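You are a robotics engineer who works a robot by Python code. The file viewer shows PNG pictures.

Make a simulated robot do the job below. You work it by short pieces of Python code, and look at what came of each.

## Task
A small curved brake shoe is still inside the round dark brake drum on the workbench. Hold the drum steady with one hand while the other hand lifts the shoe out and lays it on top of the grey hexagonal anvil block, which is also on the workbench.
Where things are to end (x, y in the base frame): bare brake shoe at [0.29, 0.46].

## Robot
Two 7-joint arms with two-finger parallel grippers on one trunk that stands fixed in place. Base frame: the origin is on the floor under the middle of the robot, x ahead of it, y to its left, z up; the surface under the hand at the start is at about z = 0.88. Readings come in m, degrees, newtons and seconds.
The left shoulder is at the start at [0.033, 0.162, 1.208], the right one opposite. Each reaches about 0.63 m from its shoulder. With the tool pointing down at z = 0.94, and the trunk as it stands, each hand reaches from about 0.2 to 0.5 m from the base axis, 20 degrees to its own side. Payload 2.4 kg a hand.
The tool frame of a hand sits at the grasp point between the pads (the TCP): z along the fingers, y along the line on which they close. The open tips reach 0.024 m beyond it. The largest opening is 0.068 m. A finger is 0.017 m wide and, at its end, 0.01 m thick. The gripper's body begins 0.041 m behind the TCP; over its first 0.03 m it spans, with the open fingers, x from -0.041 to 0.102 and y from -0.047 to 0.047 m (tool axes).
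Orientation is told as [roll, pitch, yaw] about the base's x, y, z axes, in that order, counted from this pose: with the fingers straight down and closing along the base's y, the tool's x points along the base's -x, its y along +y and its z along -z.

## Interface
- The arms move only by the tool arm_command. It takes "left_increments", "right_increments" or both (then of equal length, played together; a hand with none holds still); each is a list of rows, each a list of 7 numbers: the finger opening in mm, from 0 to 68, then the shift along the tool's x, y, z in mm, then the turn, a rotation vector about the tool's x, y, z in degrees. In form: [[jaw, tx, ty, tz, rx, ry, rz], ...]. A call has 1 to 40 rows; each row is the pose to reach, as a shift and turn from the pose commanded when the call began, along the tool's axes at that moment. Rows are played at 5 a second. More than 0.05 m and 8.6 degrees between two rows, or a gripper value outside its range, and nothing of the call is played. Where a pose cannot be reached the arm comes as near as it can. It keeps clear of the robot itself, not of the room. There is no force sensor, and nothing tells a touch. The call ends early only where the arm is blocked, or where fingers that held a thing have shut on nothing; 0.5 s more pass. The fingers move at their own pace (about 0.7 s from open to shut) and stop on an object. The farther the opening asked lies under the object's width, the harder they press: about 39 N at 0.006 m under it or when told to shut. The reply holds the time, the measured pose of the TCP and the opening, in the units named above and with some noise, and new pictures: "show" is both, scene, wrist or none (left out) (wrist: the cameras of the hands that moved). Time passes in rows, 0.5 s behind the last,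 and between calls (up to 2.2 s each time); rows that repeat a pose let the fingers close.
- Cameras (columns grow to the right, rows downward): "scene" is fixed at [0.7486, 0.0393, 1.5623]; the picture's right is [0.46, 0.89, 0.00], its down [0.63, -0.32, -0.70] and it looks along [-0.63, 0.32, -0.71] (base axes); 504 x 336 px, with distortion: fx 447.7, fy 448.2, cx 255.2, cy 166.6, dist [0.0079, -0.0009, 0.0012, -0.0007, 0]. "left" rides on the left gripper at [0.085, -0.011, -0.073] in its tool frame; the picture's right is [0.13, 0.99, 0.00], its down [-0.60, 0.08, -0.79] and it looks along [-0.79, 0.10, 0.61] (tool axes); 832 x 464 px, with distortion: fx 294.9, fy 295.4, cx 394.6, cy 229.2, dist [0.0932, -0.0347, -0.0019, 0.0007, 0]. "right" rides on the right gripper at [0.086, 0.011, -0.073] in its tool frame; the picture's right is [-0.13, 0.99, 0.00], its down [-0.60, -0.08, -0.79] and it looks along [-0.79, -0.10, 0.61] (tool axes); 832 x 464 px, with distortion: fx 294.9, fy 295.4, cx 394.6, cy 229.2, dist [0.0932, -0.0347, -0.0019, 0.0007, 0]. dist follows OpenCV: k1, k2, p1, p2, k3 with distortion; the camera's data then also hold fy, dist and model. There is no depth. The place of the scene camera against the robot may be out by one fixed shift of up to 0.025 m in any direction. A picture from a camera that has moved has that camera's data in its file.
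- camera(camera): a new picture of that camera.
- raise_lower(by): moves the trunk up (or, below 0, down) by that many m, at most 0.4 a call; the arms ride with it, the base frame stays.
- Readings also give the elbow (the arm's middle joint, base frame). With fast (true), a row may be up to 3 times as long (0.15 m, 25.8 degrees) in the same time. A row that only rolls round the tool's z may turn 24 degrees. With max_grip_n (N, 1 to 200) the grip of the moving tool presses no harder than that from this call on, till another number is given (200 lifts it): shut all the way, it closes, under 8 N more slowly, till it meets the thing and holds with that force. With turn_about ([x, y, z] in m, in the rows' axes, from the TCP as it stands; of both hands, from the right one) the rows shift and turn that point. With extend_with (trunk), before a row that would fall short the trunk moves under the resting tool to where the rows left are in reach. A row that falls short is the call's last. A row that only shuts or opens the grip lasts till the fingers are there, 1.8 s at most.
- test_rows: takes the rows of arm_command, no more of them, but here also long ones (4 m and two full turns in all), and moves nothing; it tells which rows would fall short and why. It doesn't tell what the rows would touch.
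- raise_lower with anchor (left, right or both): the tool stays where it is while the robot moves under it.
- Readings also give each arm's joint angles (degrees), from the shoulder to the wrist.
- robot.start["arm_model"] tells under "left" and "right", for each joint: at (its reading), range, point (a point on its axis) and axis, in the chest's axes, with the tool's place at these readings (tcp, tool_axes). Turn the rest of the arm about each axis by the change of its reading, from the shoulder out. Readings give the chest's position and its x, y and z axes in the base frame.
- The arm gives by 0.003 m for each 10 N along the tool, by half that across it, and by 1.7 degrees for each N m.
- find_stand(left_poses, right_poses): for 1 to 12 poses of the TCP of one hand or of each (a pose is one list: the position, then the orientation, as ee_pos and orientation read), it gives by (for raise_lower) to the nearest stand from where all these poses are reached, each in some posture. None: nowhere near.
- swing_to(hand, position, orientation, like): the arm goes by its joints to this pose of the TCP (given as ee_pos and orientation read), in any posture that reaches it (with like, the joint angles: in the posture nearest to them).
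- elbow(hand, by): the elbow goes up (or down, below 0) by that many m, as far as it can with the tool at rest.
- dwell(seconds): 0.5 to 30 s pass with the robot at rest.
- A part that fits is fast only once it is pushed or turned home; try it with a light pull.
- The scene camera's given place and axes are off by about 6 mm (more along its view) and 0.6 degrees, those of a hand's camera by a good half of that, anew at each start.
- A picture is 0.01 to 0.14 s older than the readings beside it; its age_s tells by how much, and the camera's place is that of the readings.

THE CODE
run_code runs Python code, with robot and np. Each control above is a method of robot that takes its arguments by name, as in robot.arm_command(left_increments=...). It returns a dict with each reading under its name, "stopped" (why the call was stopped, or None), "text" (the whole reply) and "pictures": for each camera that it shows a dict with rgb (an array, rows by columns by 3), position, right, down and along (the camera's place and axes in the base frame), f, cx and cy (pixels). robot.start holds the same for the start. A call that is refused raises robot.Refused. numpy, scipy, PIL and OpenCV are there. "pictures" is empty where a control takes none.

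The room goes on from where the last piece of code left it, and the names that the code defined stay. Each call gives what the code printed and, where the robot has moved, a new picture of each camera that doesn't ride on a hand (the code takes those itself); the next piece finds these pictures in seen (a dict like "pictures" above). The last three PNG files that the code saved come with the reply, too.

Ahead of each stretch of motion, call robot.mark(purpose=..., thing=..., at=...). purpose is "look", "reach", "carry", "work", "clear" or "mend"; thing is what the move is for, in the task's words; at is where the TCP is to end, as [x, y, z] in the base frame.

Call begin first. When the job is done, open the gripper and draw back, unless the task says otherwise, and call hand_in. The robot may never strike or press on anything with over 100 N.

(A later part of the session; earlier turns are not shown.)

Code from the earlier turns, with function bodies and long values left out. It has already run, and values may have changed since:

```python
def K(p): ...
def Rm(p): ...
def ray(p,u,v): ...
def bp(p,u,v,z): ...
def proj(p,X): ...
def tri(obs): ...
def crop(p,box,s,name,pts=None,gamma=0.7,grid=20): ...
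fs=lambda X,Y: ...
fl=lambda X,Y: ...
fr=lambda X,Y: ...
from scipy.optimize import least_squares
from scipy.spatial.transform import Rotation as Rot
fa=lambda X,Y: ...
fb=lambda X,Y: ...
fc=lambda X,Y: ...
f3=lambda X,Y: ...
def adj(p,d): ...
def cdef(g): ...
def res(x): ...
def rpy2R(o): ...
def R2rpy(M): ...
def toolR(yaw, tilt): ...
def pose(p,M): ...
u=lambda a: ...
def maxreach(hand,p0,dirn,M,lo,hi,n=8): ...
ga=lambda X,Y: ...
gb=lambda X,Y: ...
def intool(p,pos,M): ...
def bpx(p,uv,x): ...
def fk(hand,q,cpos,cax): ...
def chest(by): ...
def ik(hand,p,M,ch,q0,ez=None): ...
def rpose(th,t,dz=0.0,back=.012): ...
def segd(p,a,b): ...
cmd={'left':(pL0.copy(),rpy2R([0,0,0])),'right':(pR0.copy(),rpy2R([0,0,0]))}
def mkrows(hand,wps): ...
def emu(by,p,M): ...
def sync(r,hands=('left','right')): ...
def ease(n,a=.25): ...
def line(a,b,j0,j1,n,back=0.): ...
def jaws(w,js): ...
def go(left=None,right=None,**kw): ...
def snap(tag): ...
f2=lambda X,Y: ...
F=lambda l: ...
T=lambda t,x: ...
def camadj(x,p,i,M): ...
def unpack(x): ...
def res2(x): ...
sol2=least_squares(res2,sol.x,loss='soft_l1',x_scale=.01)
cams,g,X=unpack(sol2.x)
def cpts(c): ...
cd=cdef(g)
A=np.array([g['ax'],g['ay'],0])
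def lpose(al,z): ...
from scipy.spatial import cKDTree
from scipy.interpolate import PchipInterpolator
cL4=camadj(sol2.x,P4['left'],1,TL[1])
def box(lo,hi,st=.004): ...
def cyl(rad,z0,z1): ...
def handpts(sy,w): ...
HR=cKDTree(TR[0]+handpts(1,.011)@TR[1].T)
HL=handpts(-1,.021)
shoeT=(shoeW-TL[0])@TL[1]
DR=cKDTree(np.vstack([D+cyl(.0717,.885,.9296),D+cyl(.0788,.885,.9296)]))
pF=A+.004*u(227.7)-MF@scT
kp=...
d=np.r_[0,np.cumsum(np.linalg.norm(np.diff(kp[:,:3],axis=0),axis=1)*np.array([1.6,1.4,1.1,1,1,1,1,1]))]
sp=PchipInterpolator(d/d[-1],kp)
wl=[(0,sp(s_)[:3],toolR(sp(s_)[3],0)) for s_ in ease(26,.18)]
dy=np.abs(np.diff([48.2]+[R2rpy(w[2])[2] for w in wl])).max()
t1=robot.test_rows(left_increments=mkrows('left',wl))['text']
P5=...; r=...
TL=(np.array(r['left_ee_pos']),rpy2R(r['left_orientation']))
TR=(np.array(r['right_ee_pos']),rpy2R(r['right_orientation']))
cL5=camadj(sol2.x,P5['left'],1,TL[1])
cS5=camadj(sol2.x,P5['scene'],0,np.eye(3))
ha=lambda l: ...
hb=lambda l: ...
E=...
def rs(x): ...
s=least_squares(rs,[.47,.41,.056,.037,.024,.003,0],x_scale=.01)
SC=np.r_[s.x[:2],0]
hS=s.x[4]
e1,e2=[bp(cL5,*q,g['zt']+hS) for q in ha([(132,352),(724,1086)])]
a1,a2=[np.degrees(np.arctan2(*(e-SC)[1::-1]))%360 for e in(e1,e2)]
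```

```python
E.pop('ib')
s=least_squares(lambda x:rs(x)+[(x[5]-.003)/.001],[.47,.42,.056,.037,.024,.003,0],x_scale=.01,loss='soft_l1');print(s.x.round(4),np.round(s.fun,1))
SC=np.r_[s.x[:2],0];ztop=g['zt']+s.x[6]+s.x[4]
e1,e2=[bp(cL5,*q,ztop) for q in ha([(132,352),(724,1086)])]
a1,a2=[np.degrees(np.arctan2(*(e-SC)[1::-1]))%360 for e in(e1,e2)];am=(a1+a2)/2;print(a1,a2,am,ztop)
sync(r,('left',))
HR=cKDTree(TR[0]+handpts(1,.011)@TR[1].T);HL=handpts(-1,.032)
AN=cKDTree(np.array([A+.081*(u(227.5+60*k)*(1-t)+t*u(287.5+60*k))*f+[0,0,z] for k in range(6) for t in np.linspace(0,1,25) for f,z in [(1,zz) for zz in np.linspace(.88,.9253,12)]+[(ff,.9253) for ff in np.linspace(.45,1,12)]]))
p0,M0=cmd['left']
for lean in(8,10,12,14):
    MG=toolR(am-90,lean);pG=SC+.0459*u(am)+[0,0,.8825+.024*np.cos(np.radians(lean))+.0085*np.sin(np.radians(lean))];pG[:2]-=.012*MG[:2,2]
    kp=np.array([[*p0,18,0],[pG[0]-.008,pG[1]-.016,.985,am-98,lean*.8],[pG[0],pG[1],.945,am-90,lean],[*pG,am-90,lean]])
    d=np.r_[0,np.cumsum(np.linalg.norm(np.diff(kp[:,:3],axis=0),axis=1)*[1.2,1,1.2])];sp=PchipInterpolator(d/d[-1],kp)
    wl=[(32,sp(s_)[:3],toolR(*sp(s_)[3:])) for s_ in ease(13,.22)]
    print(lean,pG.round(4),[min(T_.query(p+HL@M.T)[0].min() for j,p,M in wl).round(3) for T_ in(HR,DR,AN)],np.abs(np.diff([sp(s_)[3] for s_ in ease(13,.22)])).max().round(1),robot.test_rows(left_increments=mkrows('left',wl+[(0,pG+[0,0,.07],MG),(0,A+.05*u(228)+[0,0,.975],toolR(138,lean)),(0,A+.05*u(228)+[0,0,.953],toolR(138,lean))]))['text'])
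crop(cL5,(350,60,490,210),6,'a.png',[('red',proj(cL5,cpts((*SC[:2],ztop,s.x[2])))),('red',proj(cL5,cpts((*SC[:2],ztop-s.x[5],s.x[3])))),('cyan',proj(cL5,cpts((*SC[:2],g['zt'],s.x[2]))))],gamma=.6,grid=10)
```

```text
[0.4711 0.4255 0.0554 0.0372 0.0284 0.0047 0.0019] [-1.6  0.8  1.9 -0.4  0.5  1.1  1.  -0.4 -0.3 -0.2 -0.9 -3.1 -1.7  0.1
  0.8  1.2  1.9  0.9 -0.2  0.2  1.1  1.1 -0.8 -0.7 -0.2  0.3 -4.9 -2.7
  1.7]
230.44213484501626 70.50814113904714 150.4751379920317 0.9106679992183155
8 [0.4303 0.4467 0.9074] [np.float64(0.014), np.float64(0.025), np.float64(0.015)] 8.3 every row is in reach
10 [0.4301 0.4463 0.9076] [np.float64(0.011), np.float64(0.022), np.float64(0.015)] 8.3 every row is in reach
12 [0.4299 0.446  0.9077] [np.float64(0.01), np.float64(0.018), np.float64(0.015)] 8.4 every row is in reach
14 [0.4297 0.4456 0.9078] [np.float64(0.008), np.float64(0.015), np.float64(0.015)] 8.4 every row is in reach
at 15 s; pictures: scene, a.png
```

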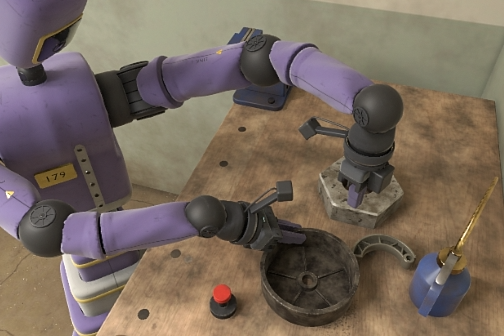

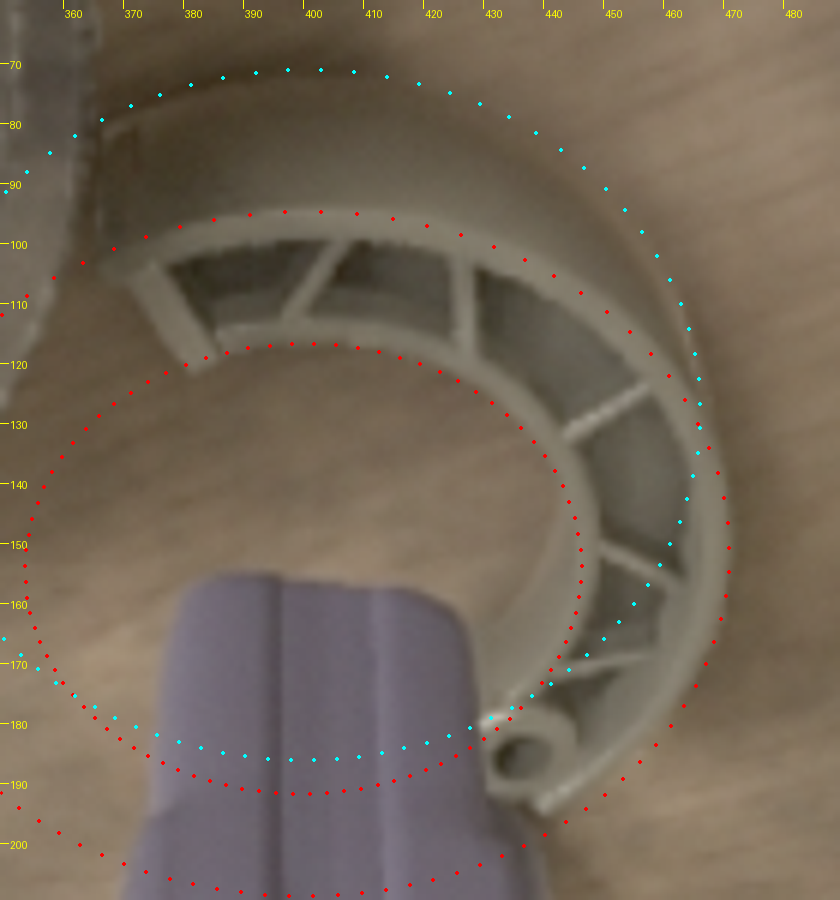

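```python
lean=8
MG=toolR(am-90,lean);pG=SC+.0459*u(am)+[0,0,.9078];pG[:2]-=.012*MG[:2,2]
kp=np.array([[*p0,18,0],[pG[0]-.008,pG[1]-.016,.985,am-100,lean*.8],[pG[0],pG[1],.945,am-90,lean],[*pG,am-90,lean]])
d=np.r_[0,np.cumsum(np.linalg.norm(np.diff(kp[:,:3],axis=0),axis=1)*[1.2,1,1.2])];sp=PchipInterpolator(d/d[-1],kp)
wl=[(32,sp(s_)[:3],toolR(*sp(s_)[3:])) for s_ in ease(14,.22)]
t1=robot.test_rows(left_increments=mkrows('left',wl))['text'];print(t1)
if t1=='every row is in reach':
    robot.mark(purpose='mend',thing='brake shoe',at=[float(v) for v in pG])
    r=go(left=wl);P6=snap('6')
```

```text
every row is in reach
left err mm [-0.7 -1.9  0. ] deg [-0.3  0.1 -0.2]
None clock: 18.2
left_ee_pos: [0.4296, 0.4448, 0.9078]
left_orientation: [0.0, -7.7, 60.3]
left_gripper_width: 0.0319
left_joint angles: [-64.6, 128.6, 42.8, 43.2, 116.4, -71.5, 45.2]
left_elbow: [0.2104, 0.3373, 1.1115]
right_ee_pos: [0.3612, 0.3065, 0.9301]
right_orientation: [0.3, 57.6, -102.3]
right_gripper_width: 0.0111
right_joint angles: [84.8, -23.1, -88.7, 54.6, -103.2, 30.6, 0.4]
right_elbow: [0.255, -0.0451, 1.034]
left joints allow a turn about the tool's z of: [210.0, -130.0]
trunk travel left (down, up): [-0.292, 0.558]
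chest position: [0.0364, 0.0041, 1.0783]
chest axes: [[0.9922, -0.0004, -0.1243], [0.0, 1.0, -0.0032], [0.1243, 0.0032, 0.9922]]
at 18 s; pictures: scene, scene6.png, left6.png, right6.png
```

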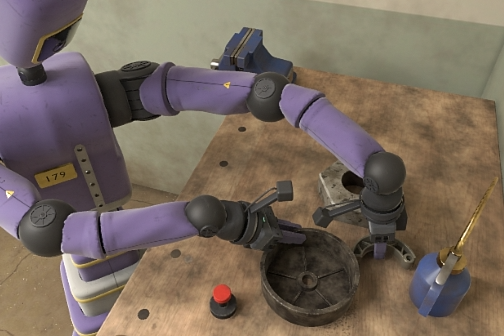

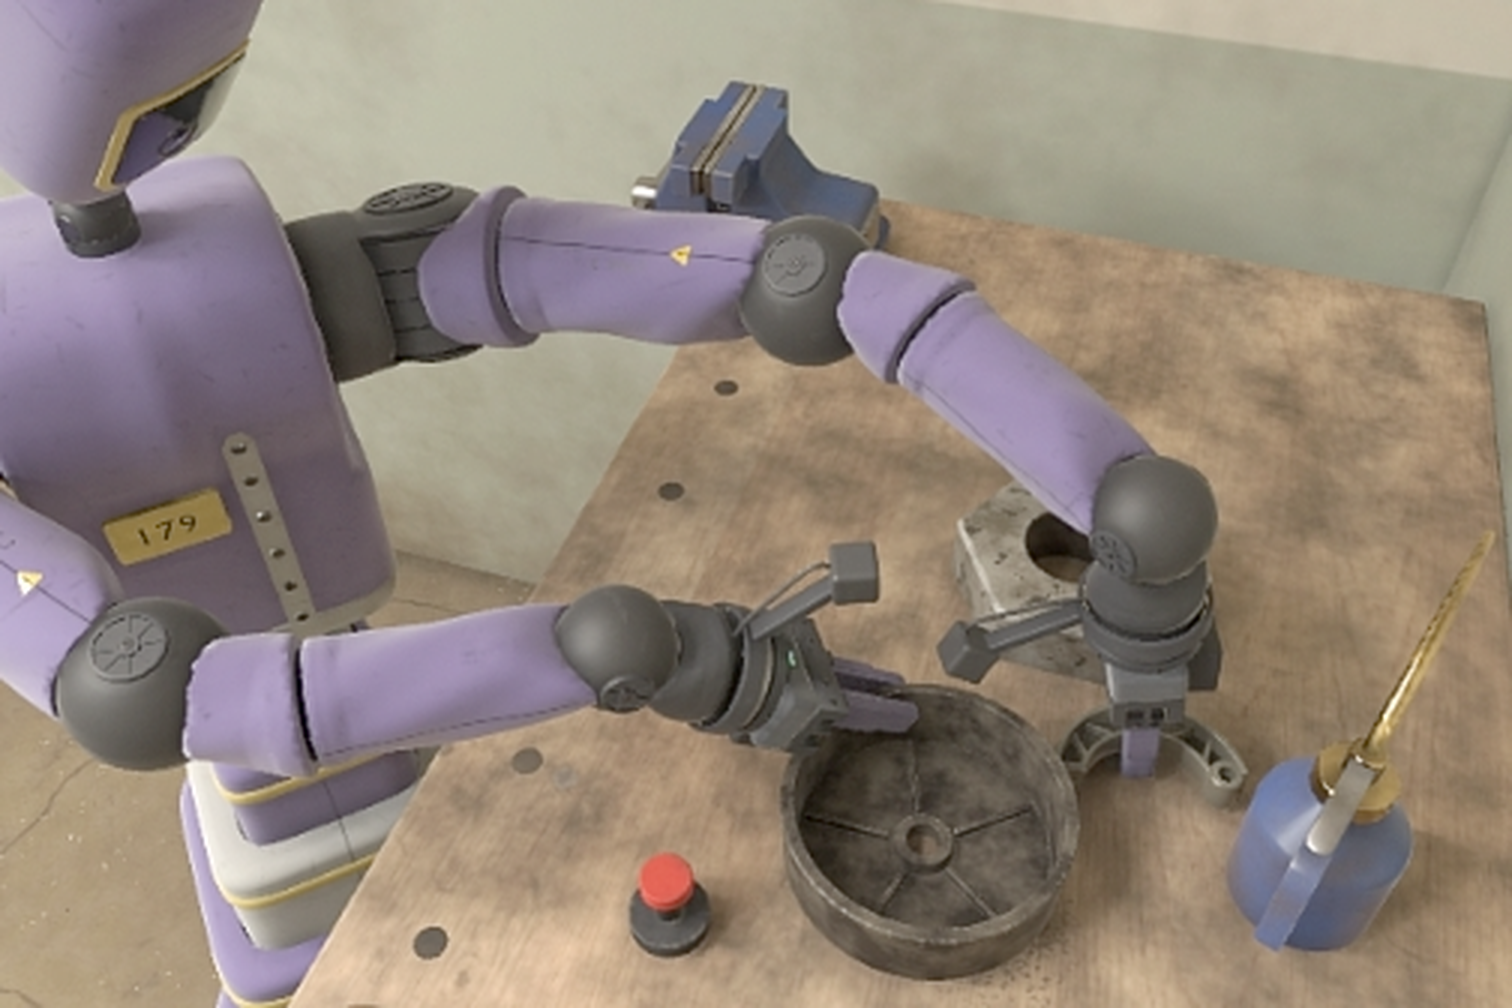

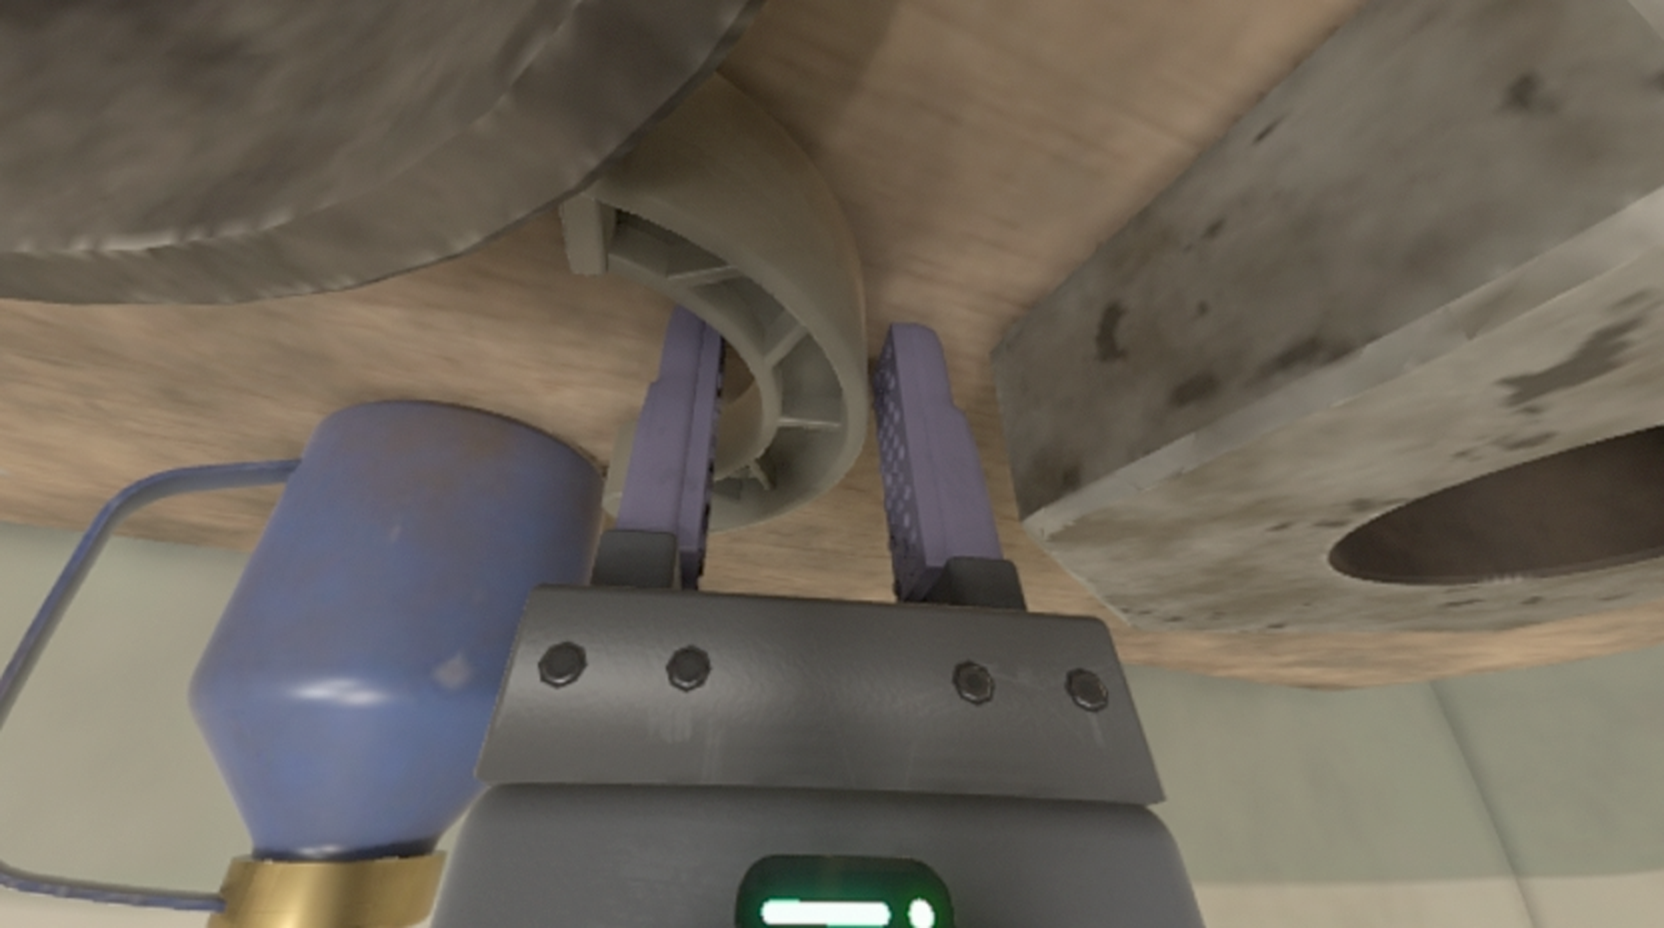

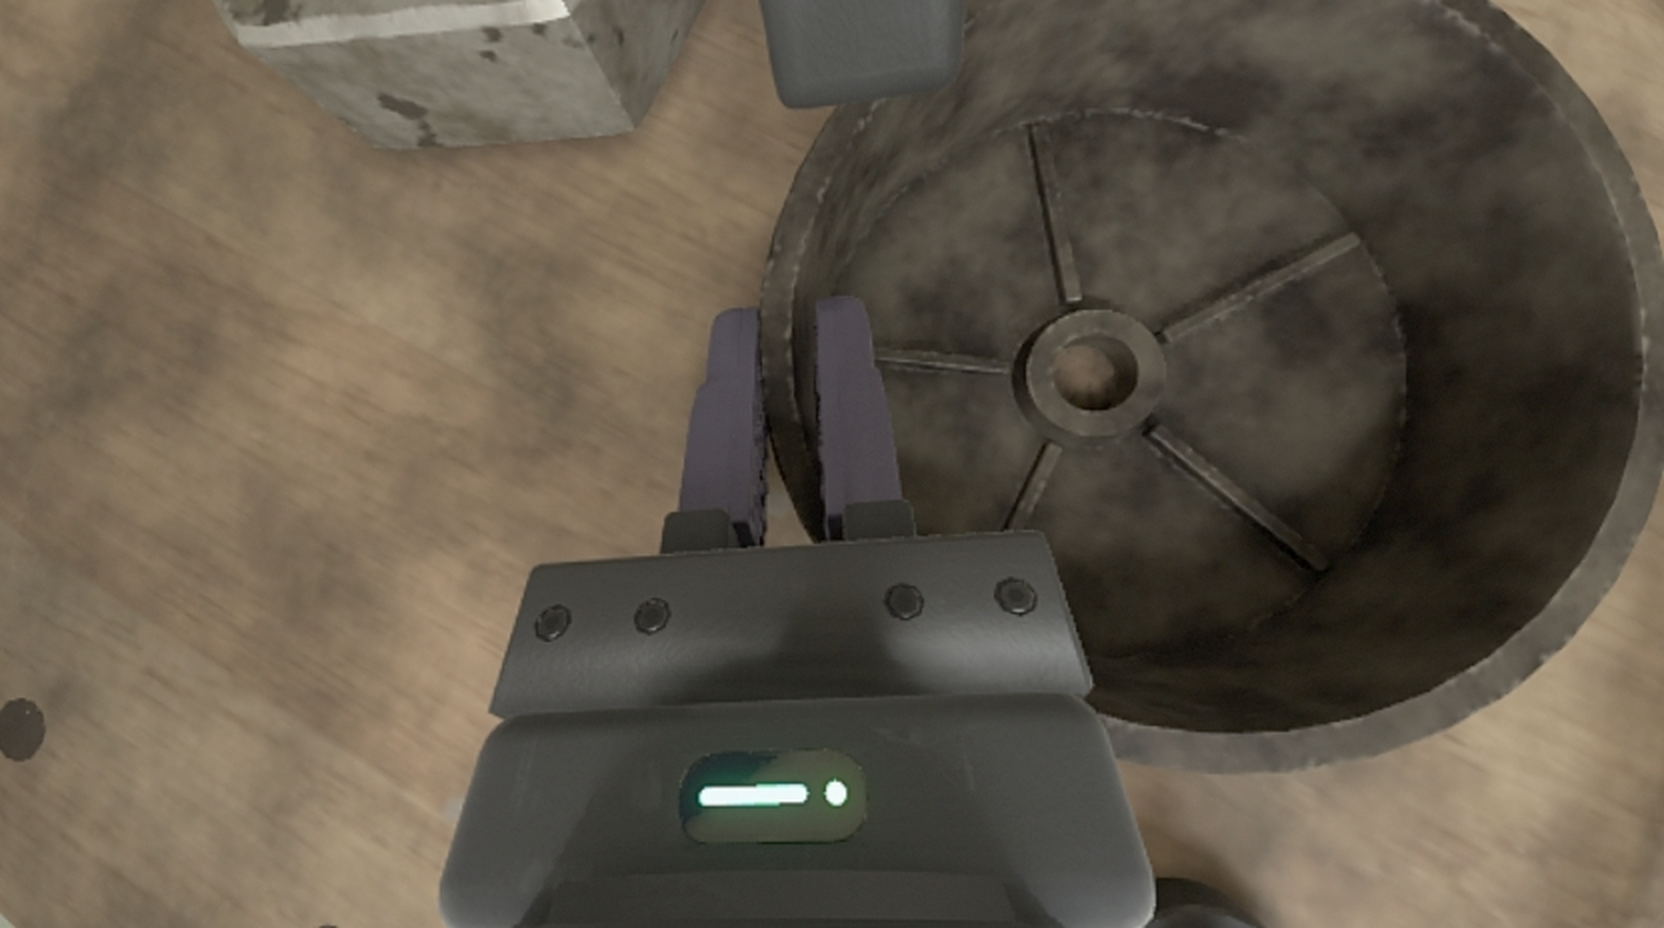

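```python
r=go(left=[(0,pG,MG)],max_grip_n=24)
Ga=robot.camera(camera='left')['pictures']['left'];TG=(np.array(r['left_ee_pos']),rpy2R(r['left_orientation']))
if .015<r['left_gripper_width']<.026:
    wl=line((pG,MG),(pG+[-.003,.004,.015],MG),0,0,3)
    t1=robot.test_rows(left_increments=mkrows('left',wl))['text'];print(t1)
    if t1=='every row is in reach':
        r=go(left=wl)
Gb=robot.camera(camera='left')['pictures']['left']
crop(Ga,(240,0,520,300),3,'a.png',gamma=.6);crop(Gb,(240,0,520,300),3,'b.png',gamma=.6)
```

```text
left err mm [ 0.2 -1.4  0.4] deg [-0.   0.1 -0.2]
None clock: 19.3
left_ee_pos: [0.4305, 0.4453, 0.9082]
left_orientation: [0.1, -7.9, 60.3]
left_gripper_width: 0.0225
left_joint angles: [-64.4, 128.4, 42.6, 43.6, 116.2, -71.5, 45.3]
left_elbow: [0.2083, 0.3384, 1.1144]
right_ee_pos: [0.3612, 0.3066, 0.9302]
right_orientation: [0.2, 57.6, -102.3]
right_gripper_width: 0.0111
right_joint angles: [84.8, -23.0, -88.8, 54.8, -103.3, 30.6, 0.5]
right_elbow: [0.2558, -0.0452, 1.032]
left joints allow a turn about the tool's z of: [210.0, -130.0]
trunk travel left (down, up): [-0.292, 0.558]
chest position: [0.0367, 0.0043, 1.0782]
chest axes: [[0.9922, -0.0004, -0.1246], [0.0, 1.0, -0.0034], [0.1246, 0.0034, 0.9922]]
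every row is in reach
left err mm [-0.3 -0.4  1.6] deg [ 0.   0.2 -0.2]
None clock: 20.3
left_ee_pos: [0.427, 0.4503, 0.9244]
left_orientation: [0.2, -7.9, 60.2]
left_gripper_width: 0.0225
left_joint angles: [-61.9, 128.1, 42.4, 43.1, 115.7, -73.9, 44.4]
left_elbow: [0.2089, 0.3423, 1.1176]
right_ee_pos: [0.3612, 0.3066, 0.9302]
right_orientation: [0.2, 57.6, -102.3]
right_gripper_width: 0.0111
right_joint angles: [84.8, -23.0, -88.7, 54.8, -103.2, 30.6, 0.4]
right_elbow: [0.2558, -0.0452, 1.032]
left joints allow a turn about the tool's z of: [210.0, -130.0]
trunk travel left (down, up): [-0.292, 0.558]
chest position: [0.0368, 0.0043, 1.0782]
chest axes: [[0.9922, -0.0004, -0.1247], [0.0, 1.0, -0.0034], [0.1247, 0.0034, 0.9922]]
at 20 s; pictures: scene, a.png, b.png
```

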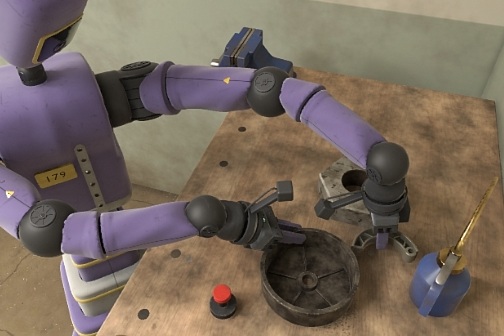

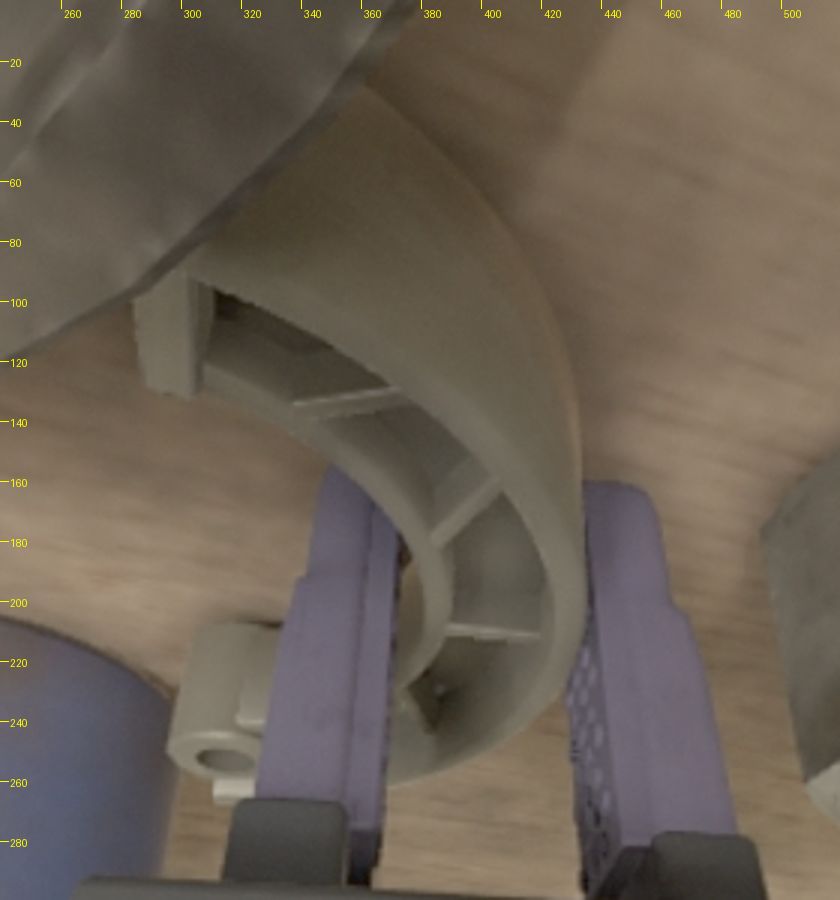

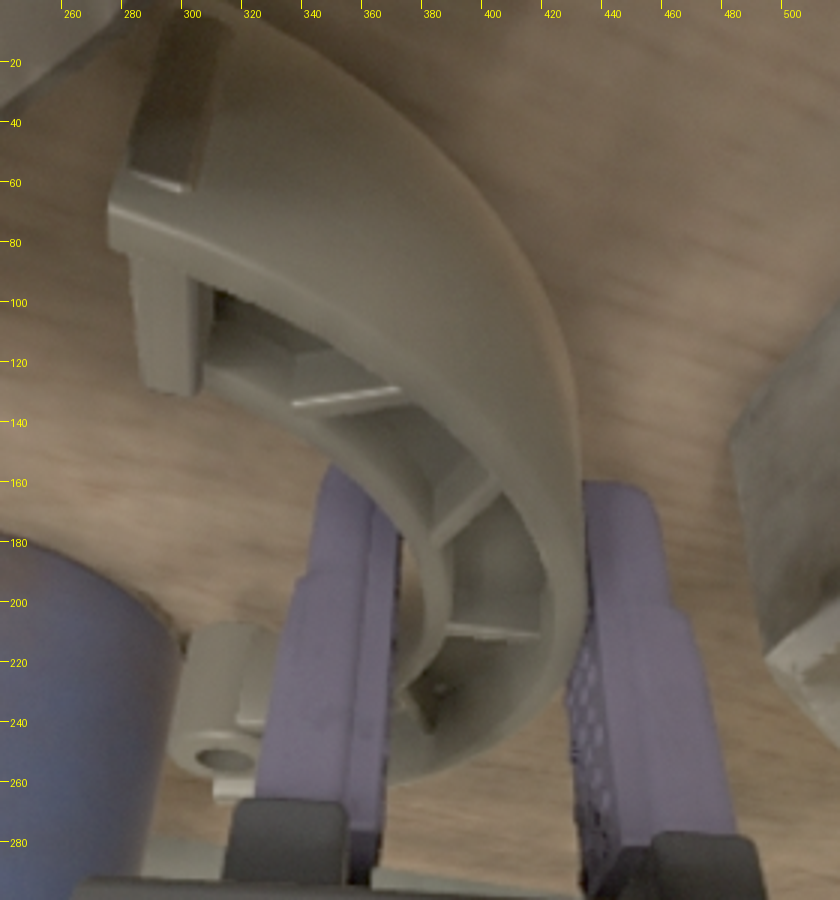

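```python
hc=lambda l:[(240+X/3-.5,Y/3-.5) for X,Y in l]
cG=camadj(sol2.x,Ga,1,TG[1])   # picture b's outline with the pose at the grip (no shift between them)
E2={'ob':hc([(300,42),(400,110),(490,205),(550,320)]),'ot':hc([(115,208),(220,252),(330,312),(430,385),(560,700),(500,748),(420,779)]),'it':hc([(230,398),(300,438),(370,497),(412,560),(424,610)])}
def rs2(x):
    cx,cy,h,tx,ty,dz=x;o=[(h-.029)/.001,dz/.001,tx/.03,ty/.03]
    nrm=np.array([tx,ty,1.]);nrm/=np.linalg.norm(nrm)
    for k,(zz,rad) in {'ob':(0.0005,.056),'ot':(h-.0005,.056),'it':(h-.0045,.037)}.items():
        c=np.array([cx,cy,g['zt']+dz])+nrm*zz
        for uv in E2[k]:
            dd=ray(cG,*uv);q=cG['position']+dd*((c-cG['position'])@nrm)/(dd@nrm);o.append((np.linalg.norm(q-c)-rad)/.0006)
    return o
s=least_squares(rs2,[*SC[:2],.029,0,0,0],x_scale=.01);print(s.x.round(4),np.round(s.fun,1))
SC2=np.r_[s.x[:2],0]
e1,e2=[bp(cG,*q,g['zt']+s.x[2]) for q in hc([(108,205),(215,803)])]
a1,a2=[np.degrees(np.arctan2(*(e-SC2)[1::-1]))%360 for e in(e1,e2)];print(a1,a2,(a1+a2)/2)
dyaw=227.7-(a1+a2)/2;Rz=Rot.from_euler('z',dyaw,degrees=True).as_matrix()
yawF=am-90+dyaw;MF=toolR(yawF,8)
pF=A+.004*u(227.7)+Rz@(TG[0]-SC2)+[0,0,g['az']-g['zt']];print(pF,yawF)
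shoeT=(np.array([SC2+rr_*u(a)+[0,0,z] for a in np.linspace(a1,a2,45) for rr_ in(.0368,.046,.0565) for z in np.linspace(.8803,.909,7)])-TG[0])@TG[1]
sync(r,('left',));p0=cmd['left'][0];HL=handpts(-1,.0225)
kp=np.array([[*p0,60.3],[.421,.451,.958,60.5],[.398,.459,.976,70],[.345,.465,.978,(60+yawF)/2+8],[pF[0]+.018,pF[1]+.005,.973,yawF-3],[pF[0],pF[1],pF[2]+.010,yawF]])
d=np.r_[0,np.cumsum(np.linalg.norm(np.diff(kp[:,:3],axis=0),axis=1))];sp=PchipInterpolator(d/d[-1],kp)
ss=ease(19,.18);wl=[(0,sp(s_)[:3],toolR(sp(s_)[3],8)) for s_ in ss]
for j,p,M in wl: print(p.round(3),R2rpy(M)[2].round(0),[T_.query(p+np.vstack([HL,shoeT])@M.T)[0].min().round(3).item() for T_ in(HR,DR,AN)])
print(robot.test_rows(left_increments=mkrows('left',wl+[(0,pF,MF)]))['text'])
```

```text
[ 0.4688  0.4271  0.028   0.0356 -0.0078 -0.0011] [-1.  -1.1  1.2 -0.3  0.2  0.6  0.2 -1.6 -0.7 -0.9 -1.2 -1.6  0.8  0.2
 -0.   2.2  1.9  1.  -0.2 -0.9]
229.92435485165805 64.3869693549174 147.15566210328774
[0.28690857 0.44839961 0.95319227] 141.01947588874395
[0.427 0.45  0.927] 60.0 [0.053, 0.011, 0.016]
[0.427 0.45  0.932] 60.0 [0.05, 0.011, 0.015]
[0.426 0.45  0.942] 60.0 [0.045, 0.011, 0.014]
[0.423 0.451 0.952] 60.0 [0.04, 0.012, 0.012]
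[0.419 0.451 0.961] 61.0 [0.035, 0.014, 0.015]
[0.411 0.455 0.97 ] 64.0 [0.034, 0.022, 0.019]
[0.4   0.458 0.976] 69.0 [0.034, 0.029, 0.022]
[0.39  0.46  0.977] 75.0 [0.033, 0.033, 0.023]
[0.379 0.462 0.977] 83.0 [0.032, 0.038, 0.024]
[0.367 0.464 0.978] 92.0 [0.035, 0.045, 0.024]
[0.355 0.465 0.978] 101.0 [0.041, 0.052, 0.025]
[0.343 0.465 0.978] 110.0 [0.048, 0.06, 0.025]
[0.332 0.463 0.977] 120.0 [0.056, 0.067, 0.024]
[0.321 0.459 0.976] 129.0 [0.066, 0.074, 0.023]
[0.31  0.455 0.974] 136.0 [0.072, 0.079, 0.021]
[0.3   0.452 0.971] 139.0 [0.073, 0.083, 0.018]
[0.292 0.45  0.967] 141.0 [0.072, 0.085, 0.014]
[0.288 0.449 0.964] 141.0 [0.071, 0.087, 0.011]
[0.287 0.448 0.963] 141.0 [0.071, 0.087, 0.01]
every row is in reach
at 20 s; pictures: scene
```

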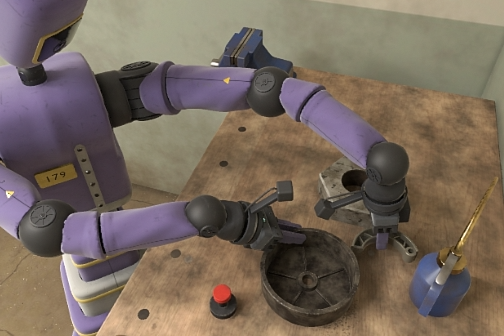

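```python
ss=ease(23,.16);wl=[(0,sp(s_)[:3],toolR(sp(s_)[3],8)) for s_ in ss]
print(np.abs(np.diff([sp(s_)[3] for s_ in ss])).max())
robot.mark(purpose='carry',thing='brake shoe',at=[float(v) for v in pF])
r=go(left=wl);P7=snap('7')
cL7=camadj(sol2.x,P7['left'],1,rpy2R(r['left_orientation']))
crop(cL7,(0,0,832,340),2,'left7.png',[('red',proj(cL7,cpts(cd['hole'])))],gamma=.6)
crop(cL7,(240,0,520,300),3,'right7.png',gamma=.6)
```

```text
7.9400709711608926
left err mm [-0.4 -1.5 -0.4] deg [ 0.  -0.1 -0. ]
None clock: 25.8
left_ee_pos: [0.2865, 0.4469, 0.9628]
left_orientation: [-0.1, -7.9, 141.0]
left_gripper_width: 0.0224
left_joint angles: [-8.3, 94.6, 22.6, 87.6, 88.7, -103.2, 139.5]
left_elbow: [0.0835, 0.3995, 1.0994]
right_ee_pos: [0.3621, 0.3063, 0.9308]
right_orientation: [0.1, 57.6, -101.9]
right_gripper_width: 0.0111
right_joint angles: [84.7, -22.9, -88.5, 54.7, -102.7, 30.7, -0.4]
right_elbow: [0.2558, -0.0452, 1.032]
left joints allow a turn about the tool's z of: [310.0, -30.0]
trunk travel left (down, up): [-0.292, 0.558]
chest position: [0.0341, 0.0046, 1.0773]
chest axes: [[0.9923, -0.0005, -0.1239], [0.0, 1.0, -0.0039], [0.1239, 0.0039, 0.9923]]
at 26 s; pictures: scene, scene7.png, left7.png, right7.png
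```

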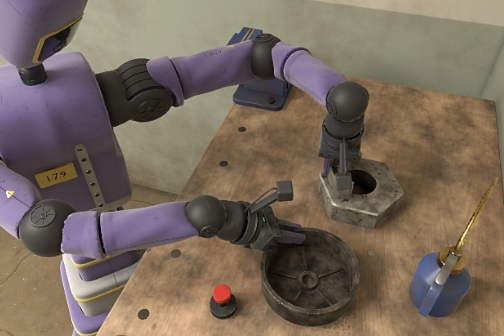

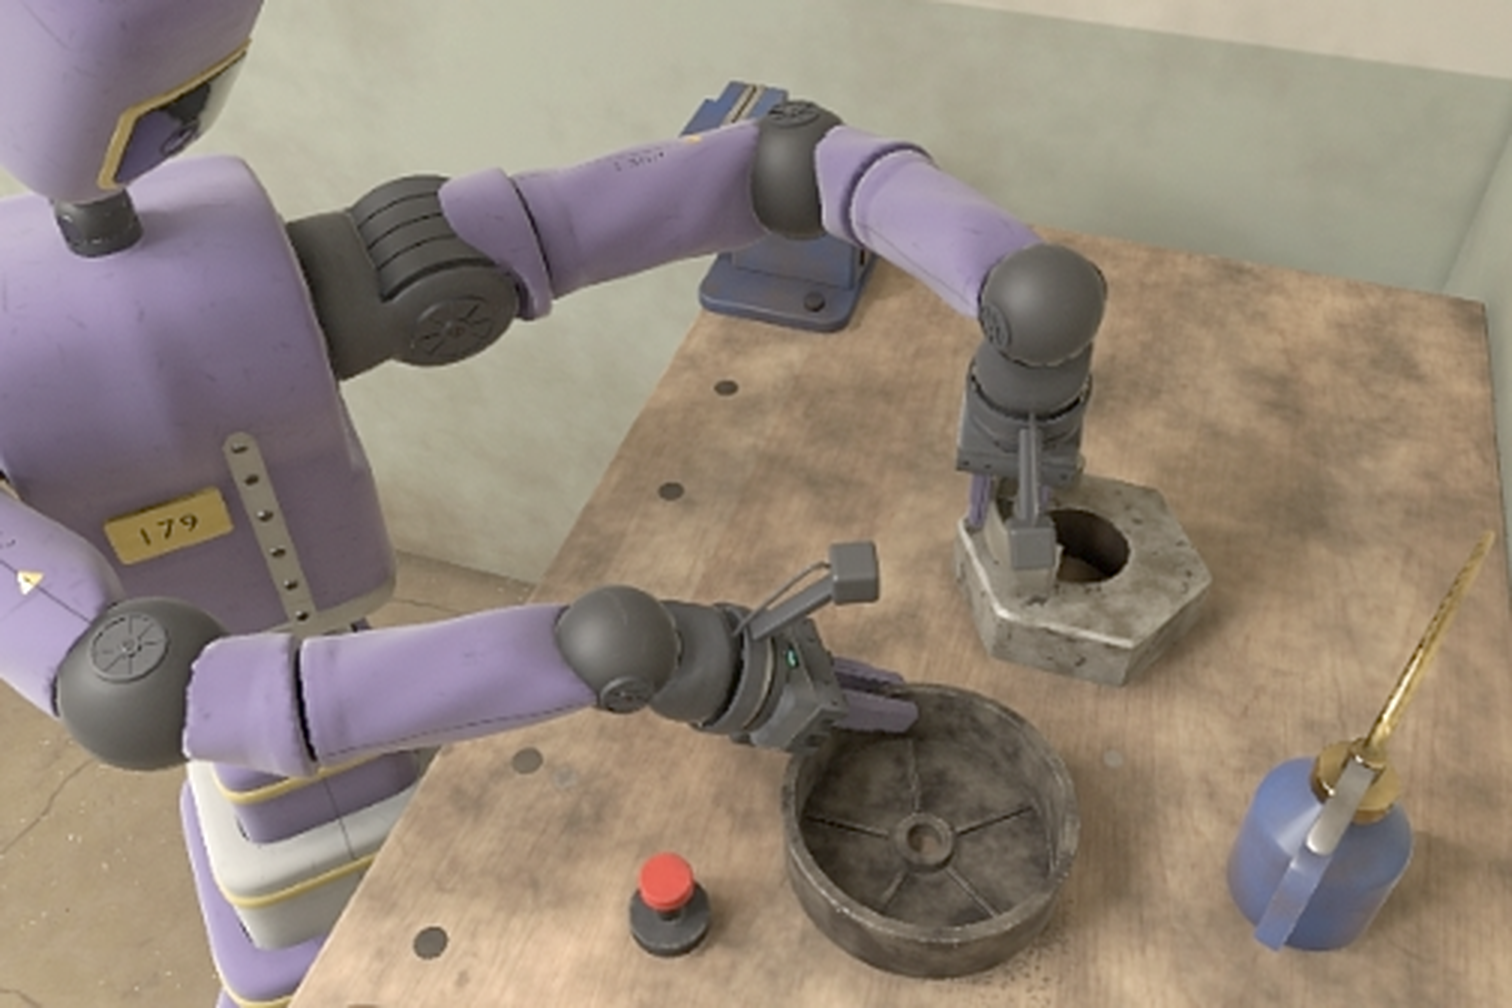

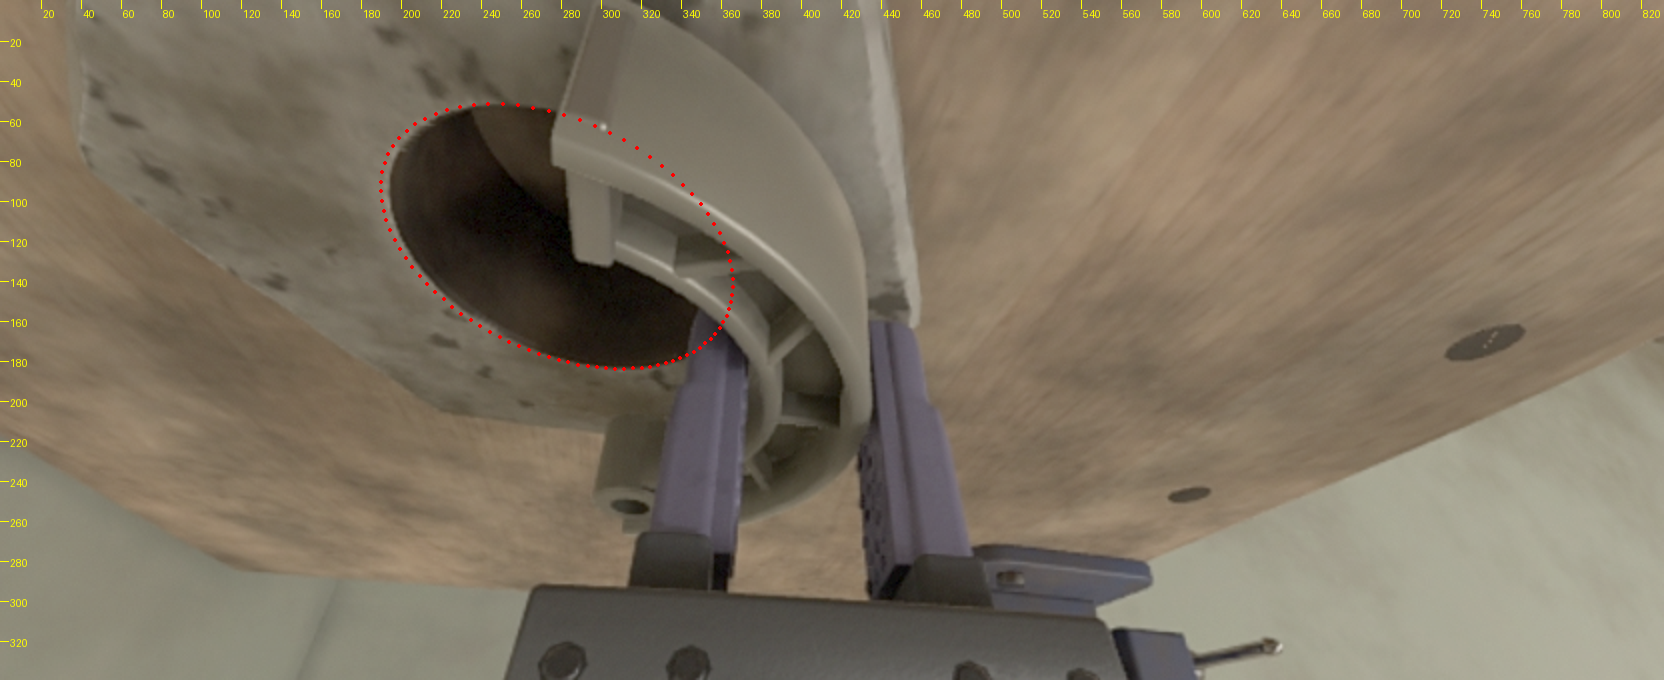

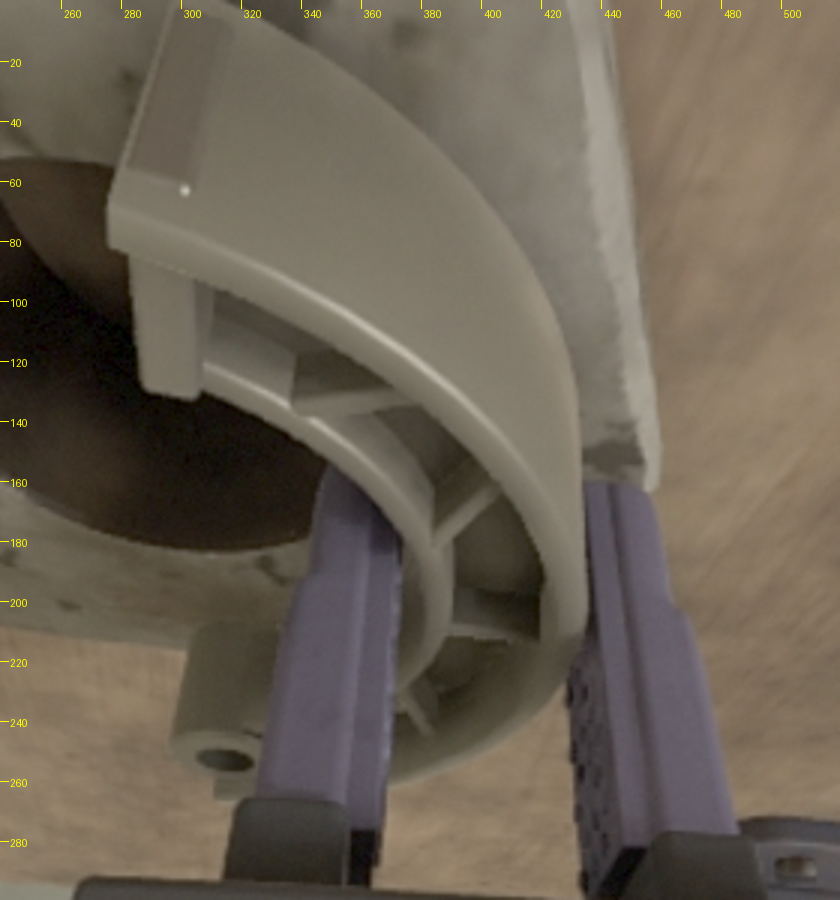

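```python
pD=pF+[0,.0005,0]
wl=line(cmd['left'],(pD,MF),0,0,3)
robot.mark(purpose='carry',thing='brake shoe',at=[float(v) for v in pD])
r=go(left=wl)
Ga2=robot.camera(camera='left')['pictures']['left']
robot.mark(purpose='clear',thing='brake shoe',at=[float(v) for v in pD])
r=go(left=[(38,pD,MF)])
Gb2=robot.camera(camera='left')['pictures']['left']
crop(Ga2,(180,0,520,300),3,'a.png',gamma=.6);crop(Gb2,(180,0,520,300),3,'b.png',gamma=.6)
```

```text
left err mm [-0.3 -2.6 -0.5] deg [ 0.1 -0.5  0. ]
None clock: 26.6
left_ee_pos: [0.2866, 0.4463, 0.9527]
left_orientation: [-0.4, -7.7, 141.1]
left_gripper_width: 0.0224
left_joint angles: [-8.7, 93.4, 22.1, 88.2, 87.7, -102.1, 139.7]
left_elbow: [0.0791, 0.4001, 1.0952]
right_ee_pos: [0.362, 0.3063, 0.9308]
right_orientation: [0.1, 57.5, -102.0]
right_gripper_width: 0.0111
right_joint angles: [84.7, -23.0, -88.5, 54.6, -102.6, 30.8, -0.6]
right_elbow: [0.2558, -0.0452, 1.032]
left joints allow a turn about the tool's z of: [310.0, -30.0]
trunk travel left (down, up): [-0.292, 0.558]
chest position: [0.0338, 0.0046, 1.0773]
chest axes: [[0.9923, -0.0004, -0.1237], [0.0, 1.0, -0.0038], [0.1237, 0.0038, 0.9923]]
left err mm [-1.4 -2.3 -2. ] deg [-0.1 -0.3  0.6]
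None clock: 27.2
left_ee_pos: [0.2855, 0.4466, 0.9512]
left_orientation: [-0.1, -7.7, 141.6]
left_gripper_width: 0.0384
left_joint angles: [-8.9, 93.4, 22.0, 88.2, 87.8, -102.0, 140.2]
left_elbow: [0.0791, 0.4001, 1.0952]
right_ee_pos: [0.362, 0.3062, 0.9308]
right_orientation: [0.1, 57.5, -102.0]
right_gripper_width: 0.0111
right_joint angles: [84.7, -23.0, -88.5, 54.6, -102.6, 30.8, -0.5]
right_elbow: [0.2558, -0.0452, 1.032]
left joints allow a turn about the tool's z of: [310.0, -30.0]
trunk travel left (down, up): [-0.292, 0.558]
chest position: [0.0339, 0.0045, 1.0773]
chest axes: [[0.9923, -0.0005, -0.1238], [0.0, 1.0, -0.0038], [0.1238, 0.0038, 0.9923]]
at 27 s; pictures: scene, a.png, b.png
```

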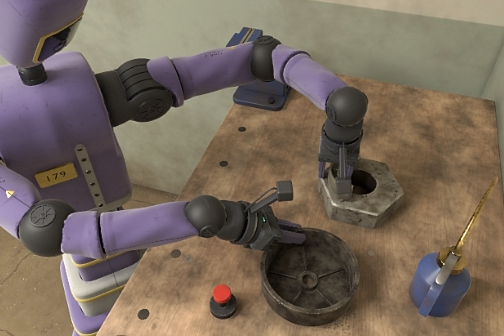

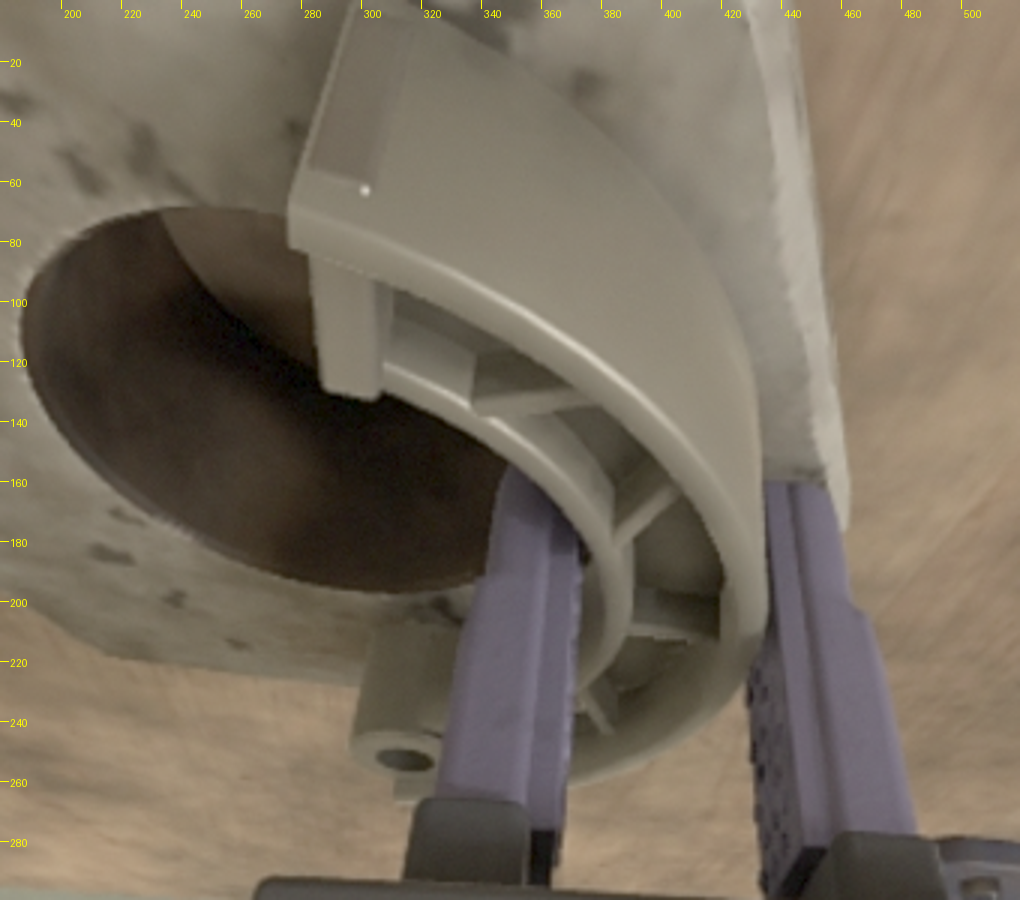

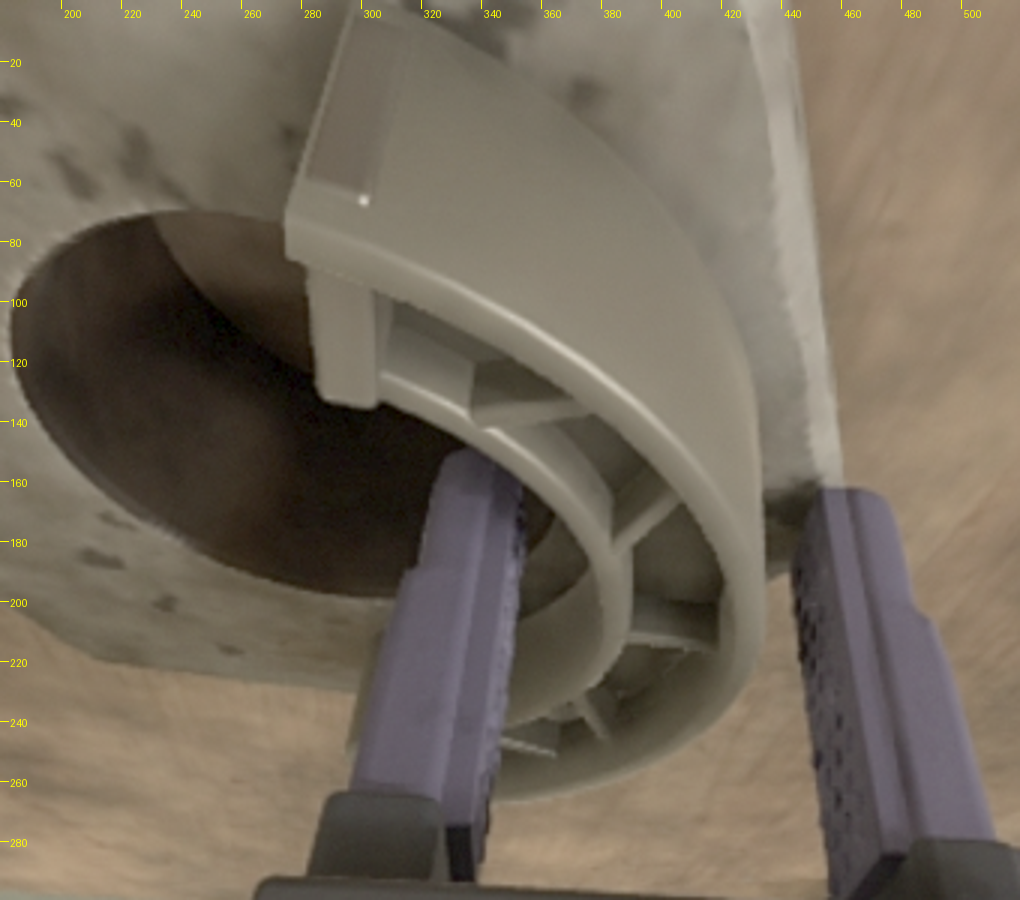

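```python
pl0,Ml0=cmd['left'];sync(r,('right',));pr0,Mr0=cmd['right']
def path(kp,n,a=.25):
    kp=np.array(kp);d=np.r_[0,np.cumsum(np.linalg.norm(np.diff(kp,axis=0),axis=1))];f=PchipInterpolator(d/d[-1],kp);return [f(s_) for s_ in ease(n,a)]
pl=path([pl0,pl0+[0,0,.045],pl0+[-.05,-.02,.105]],11);pl+=[pl[-1]]*2
pr=[pr0]*3+path([pr0,pr0+[-.002,-.012,.03],pr0+[-.035,-.09,.085]],10)
wl=[(38,p,Ml0) for p in pl];wr=[(36,p,Mr0) for p in pr]
t1=robot.test_rows(left_increments=mkrows('left',wl),right_increments=mkrows('right',wr))['text'];print(t1)
if t1=='every row is in reach':
    robot.mark(purpose='clear',thing='brake drum',at=[float(v) for v in pr[-1]])
    r=go(wl,wr);P8=snap('8')
```

```text
every row is in reach
left err mm [ 0.4 -1.8 -1.3] deg [-0.1 -0.3  0.6]
right err mm [-0.3 -0.9 -0.8] deg [ 0.5 -0.2 -0.1]
None clock: 30.8
left_ee_pos: [0.2373, 0.4271, 1.0569]
left_orientation: [-0.1, -7.7, 141.6]
left_gripper_width: 0.0384
left_joint angles: [35.4, 107.1, -9.3, 95.0, 102.3, -114.1, 141.8]
left_elbow: [0.0396, 0.3923, 1.1475]
right_ee_pos: [0.3267, 0.2153, 1.015]
right_orientation: [0.3, 58.0, -101.9]
right_gripper_width: 0.0362
right_joint angles: [96.3, 2.5, -82.8, 98.5, -112.7, 42.8, 27.0]
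right_elbow: [0.2882, -0.1454, 1.0803]
left joints allow a turn about the tool's z of: [130.0, -30.0]
right joints allow a turn about the tool's z of: [180.0, -280.0]
trunk travel left (down, up): [-0.292, 0.558]
chest position: [0.0342, 0.0031, 1.0784]
chest axes: [[0.9923, -0.0004, -0.1237], [0.0, 1.0, -0.003], [0.1237, 0.003, 0.9923]]
at 31 s; pictures: scene, scene8.png, left8.png, right8.png
```

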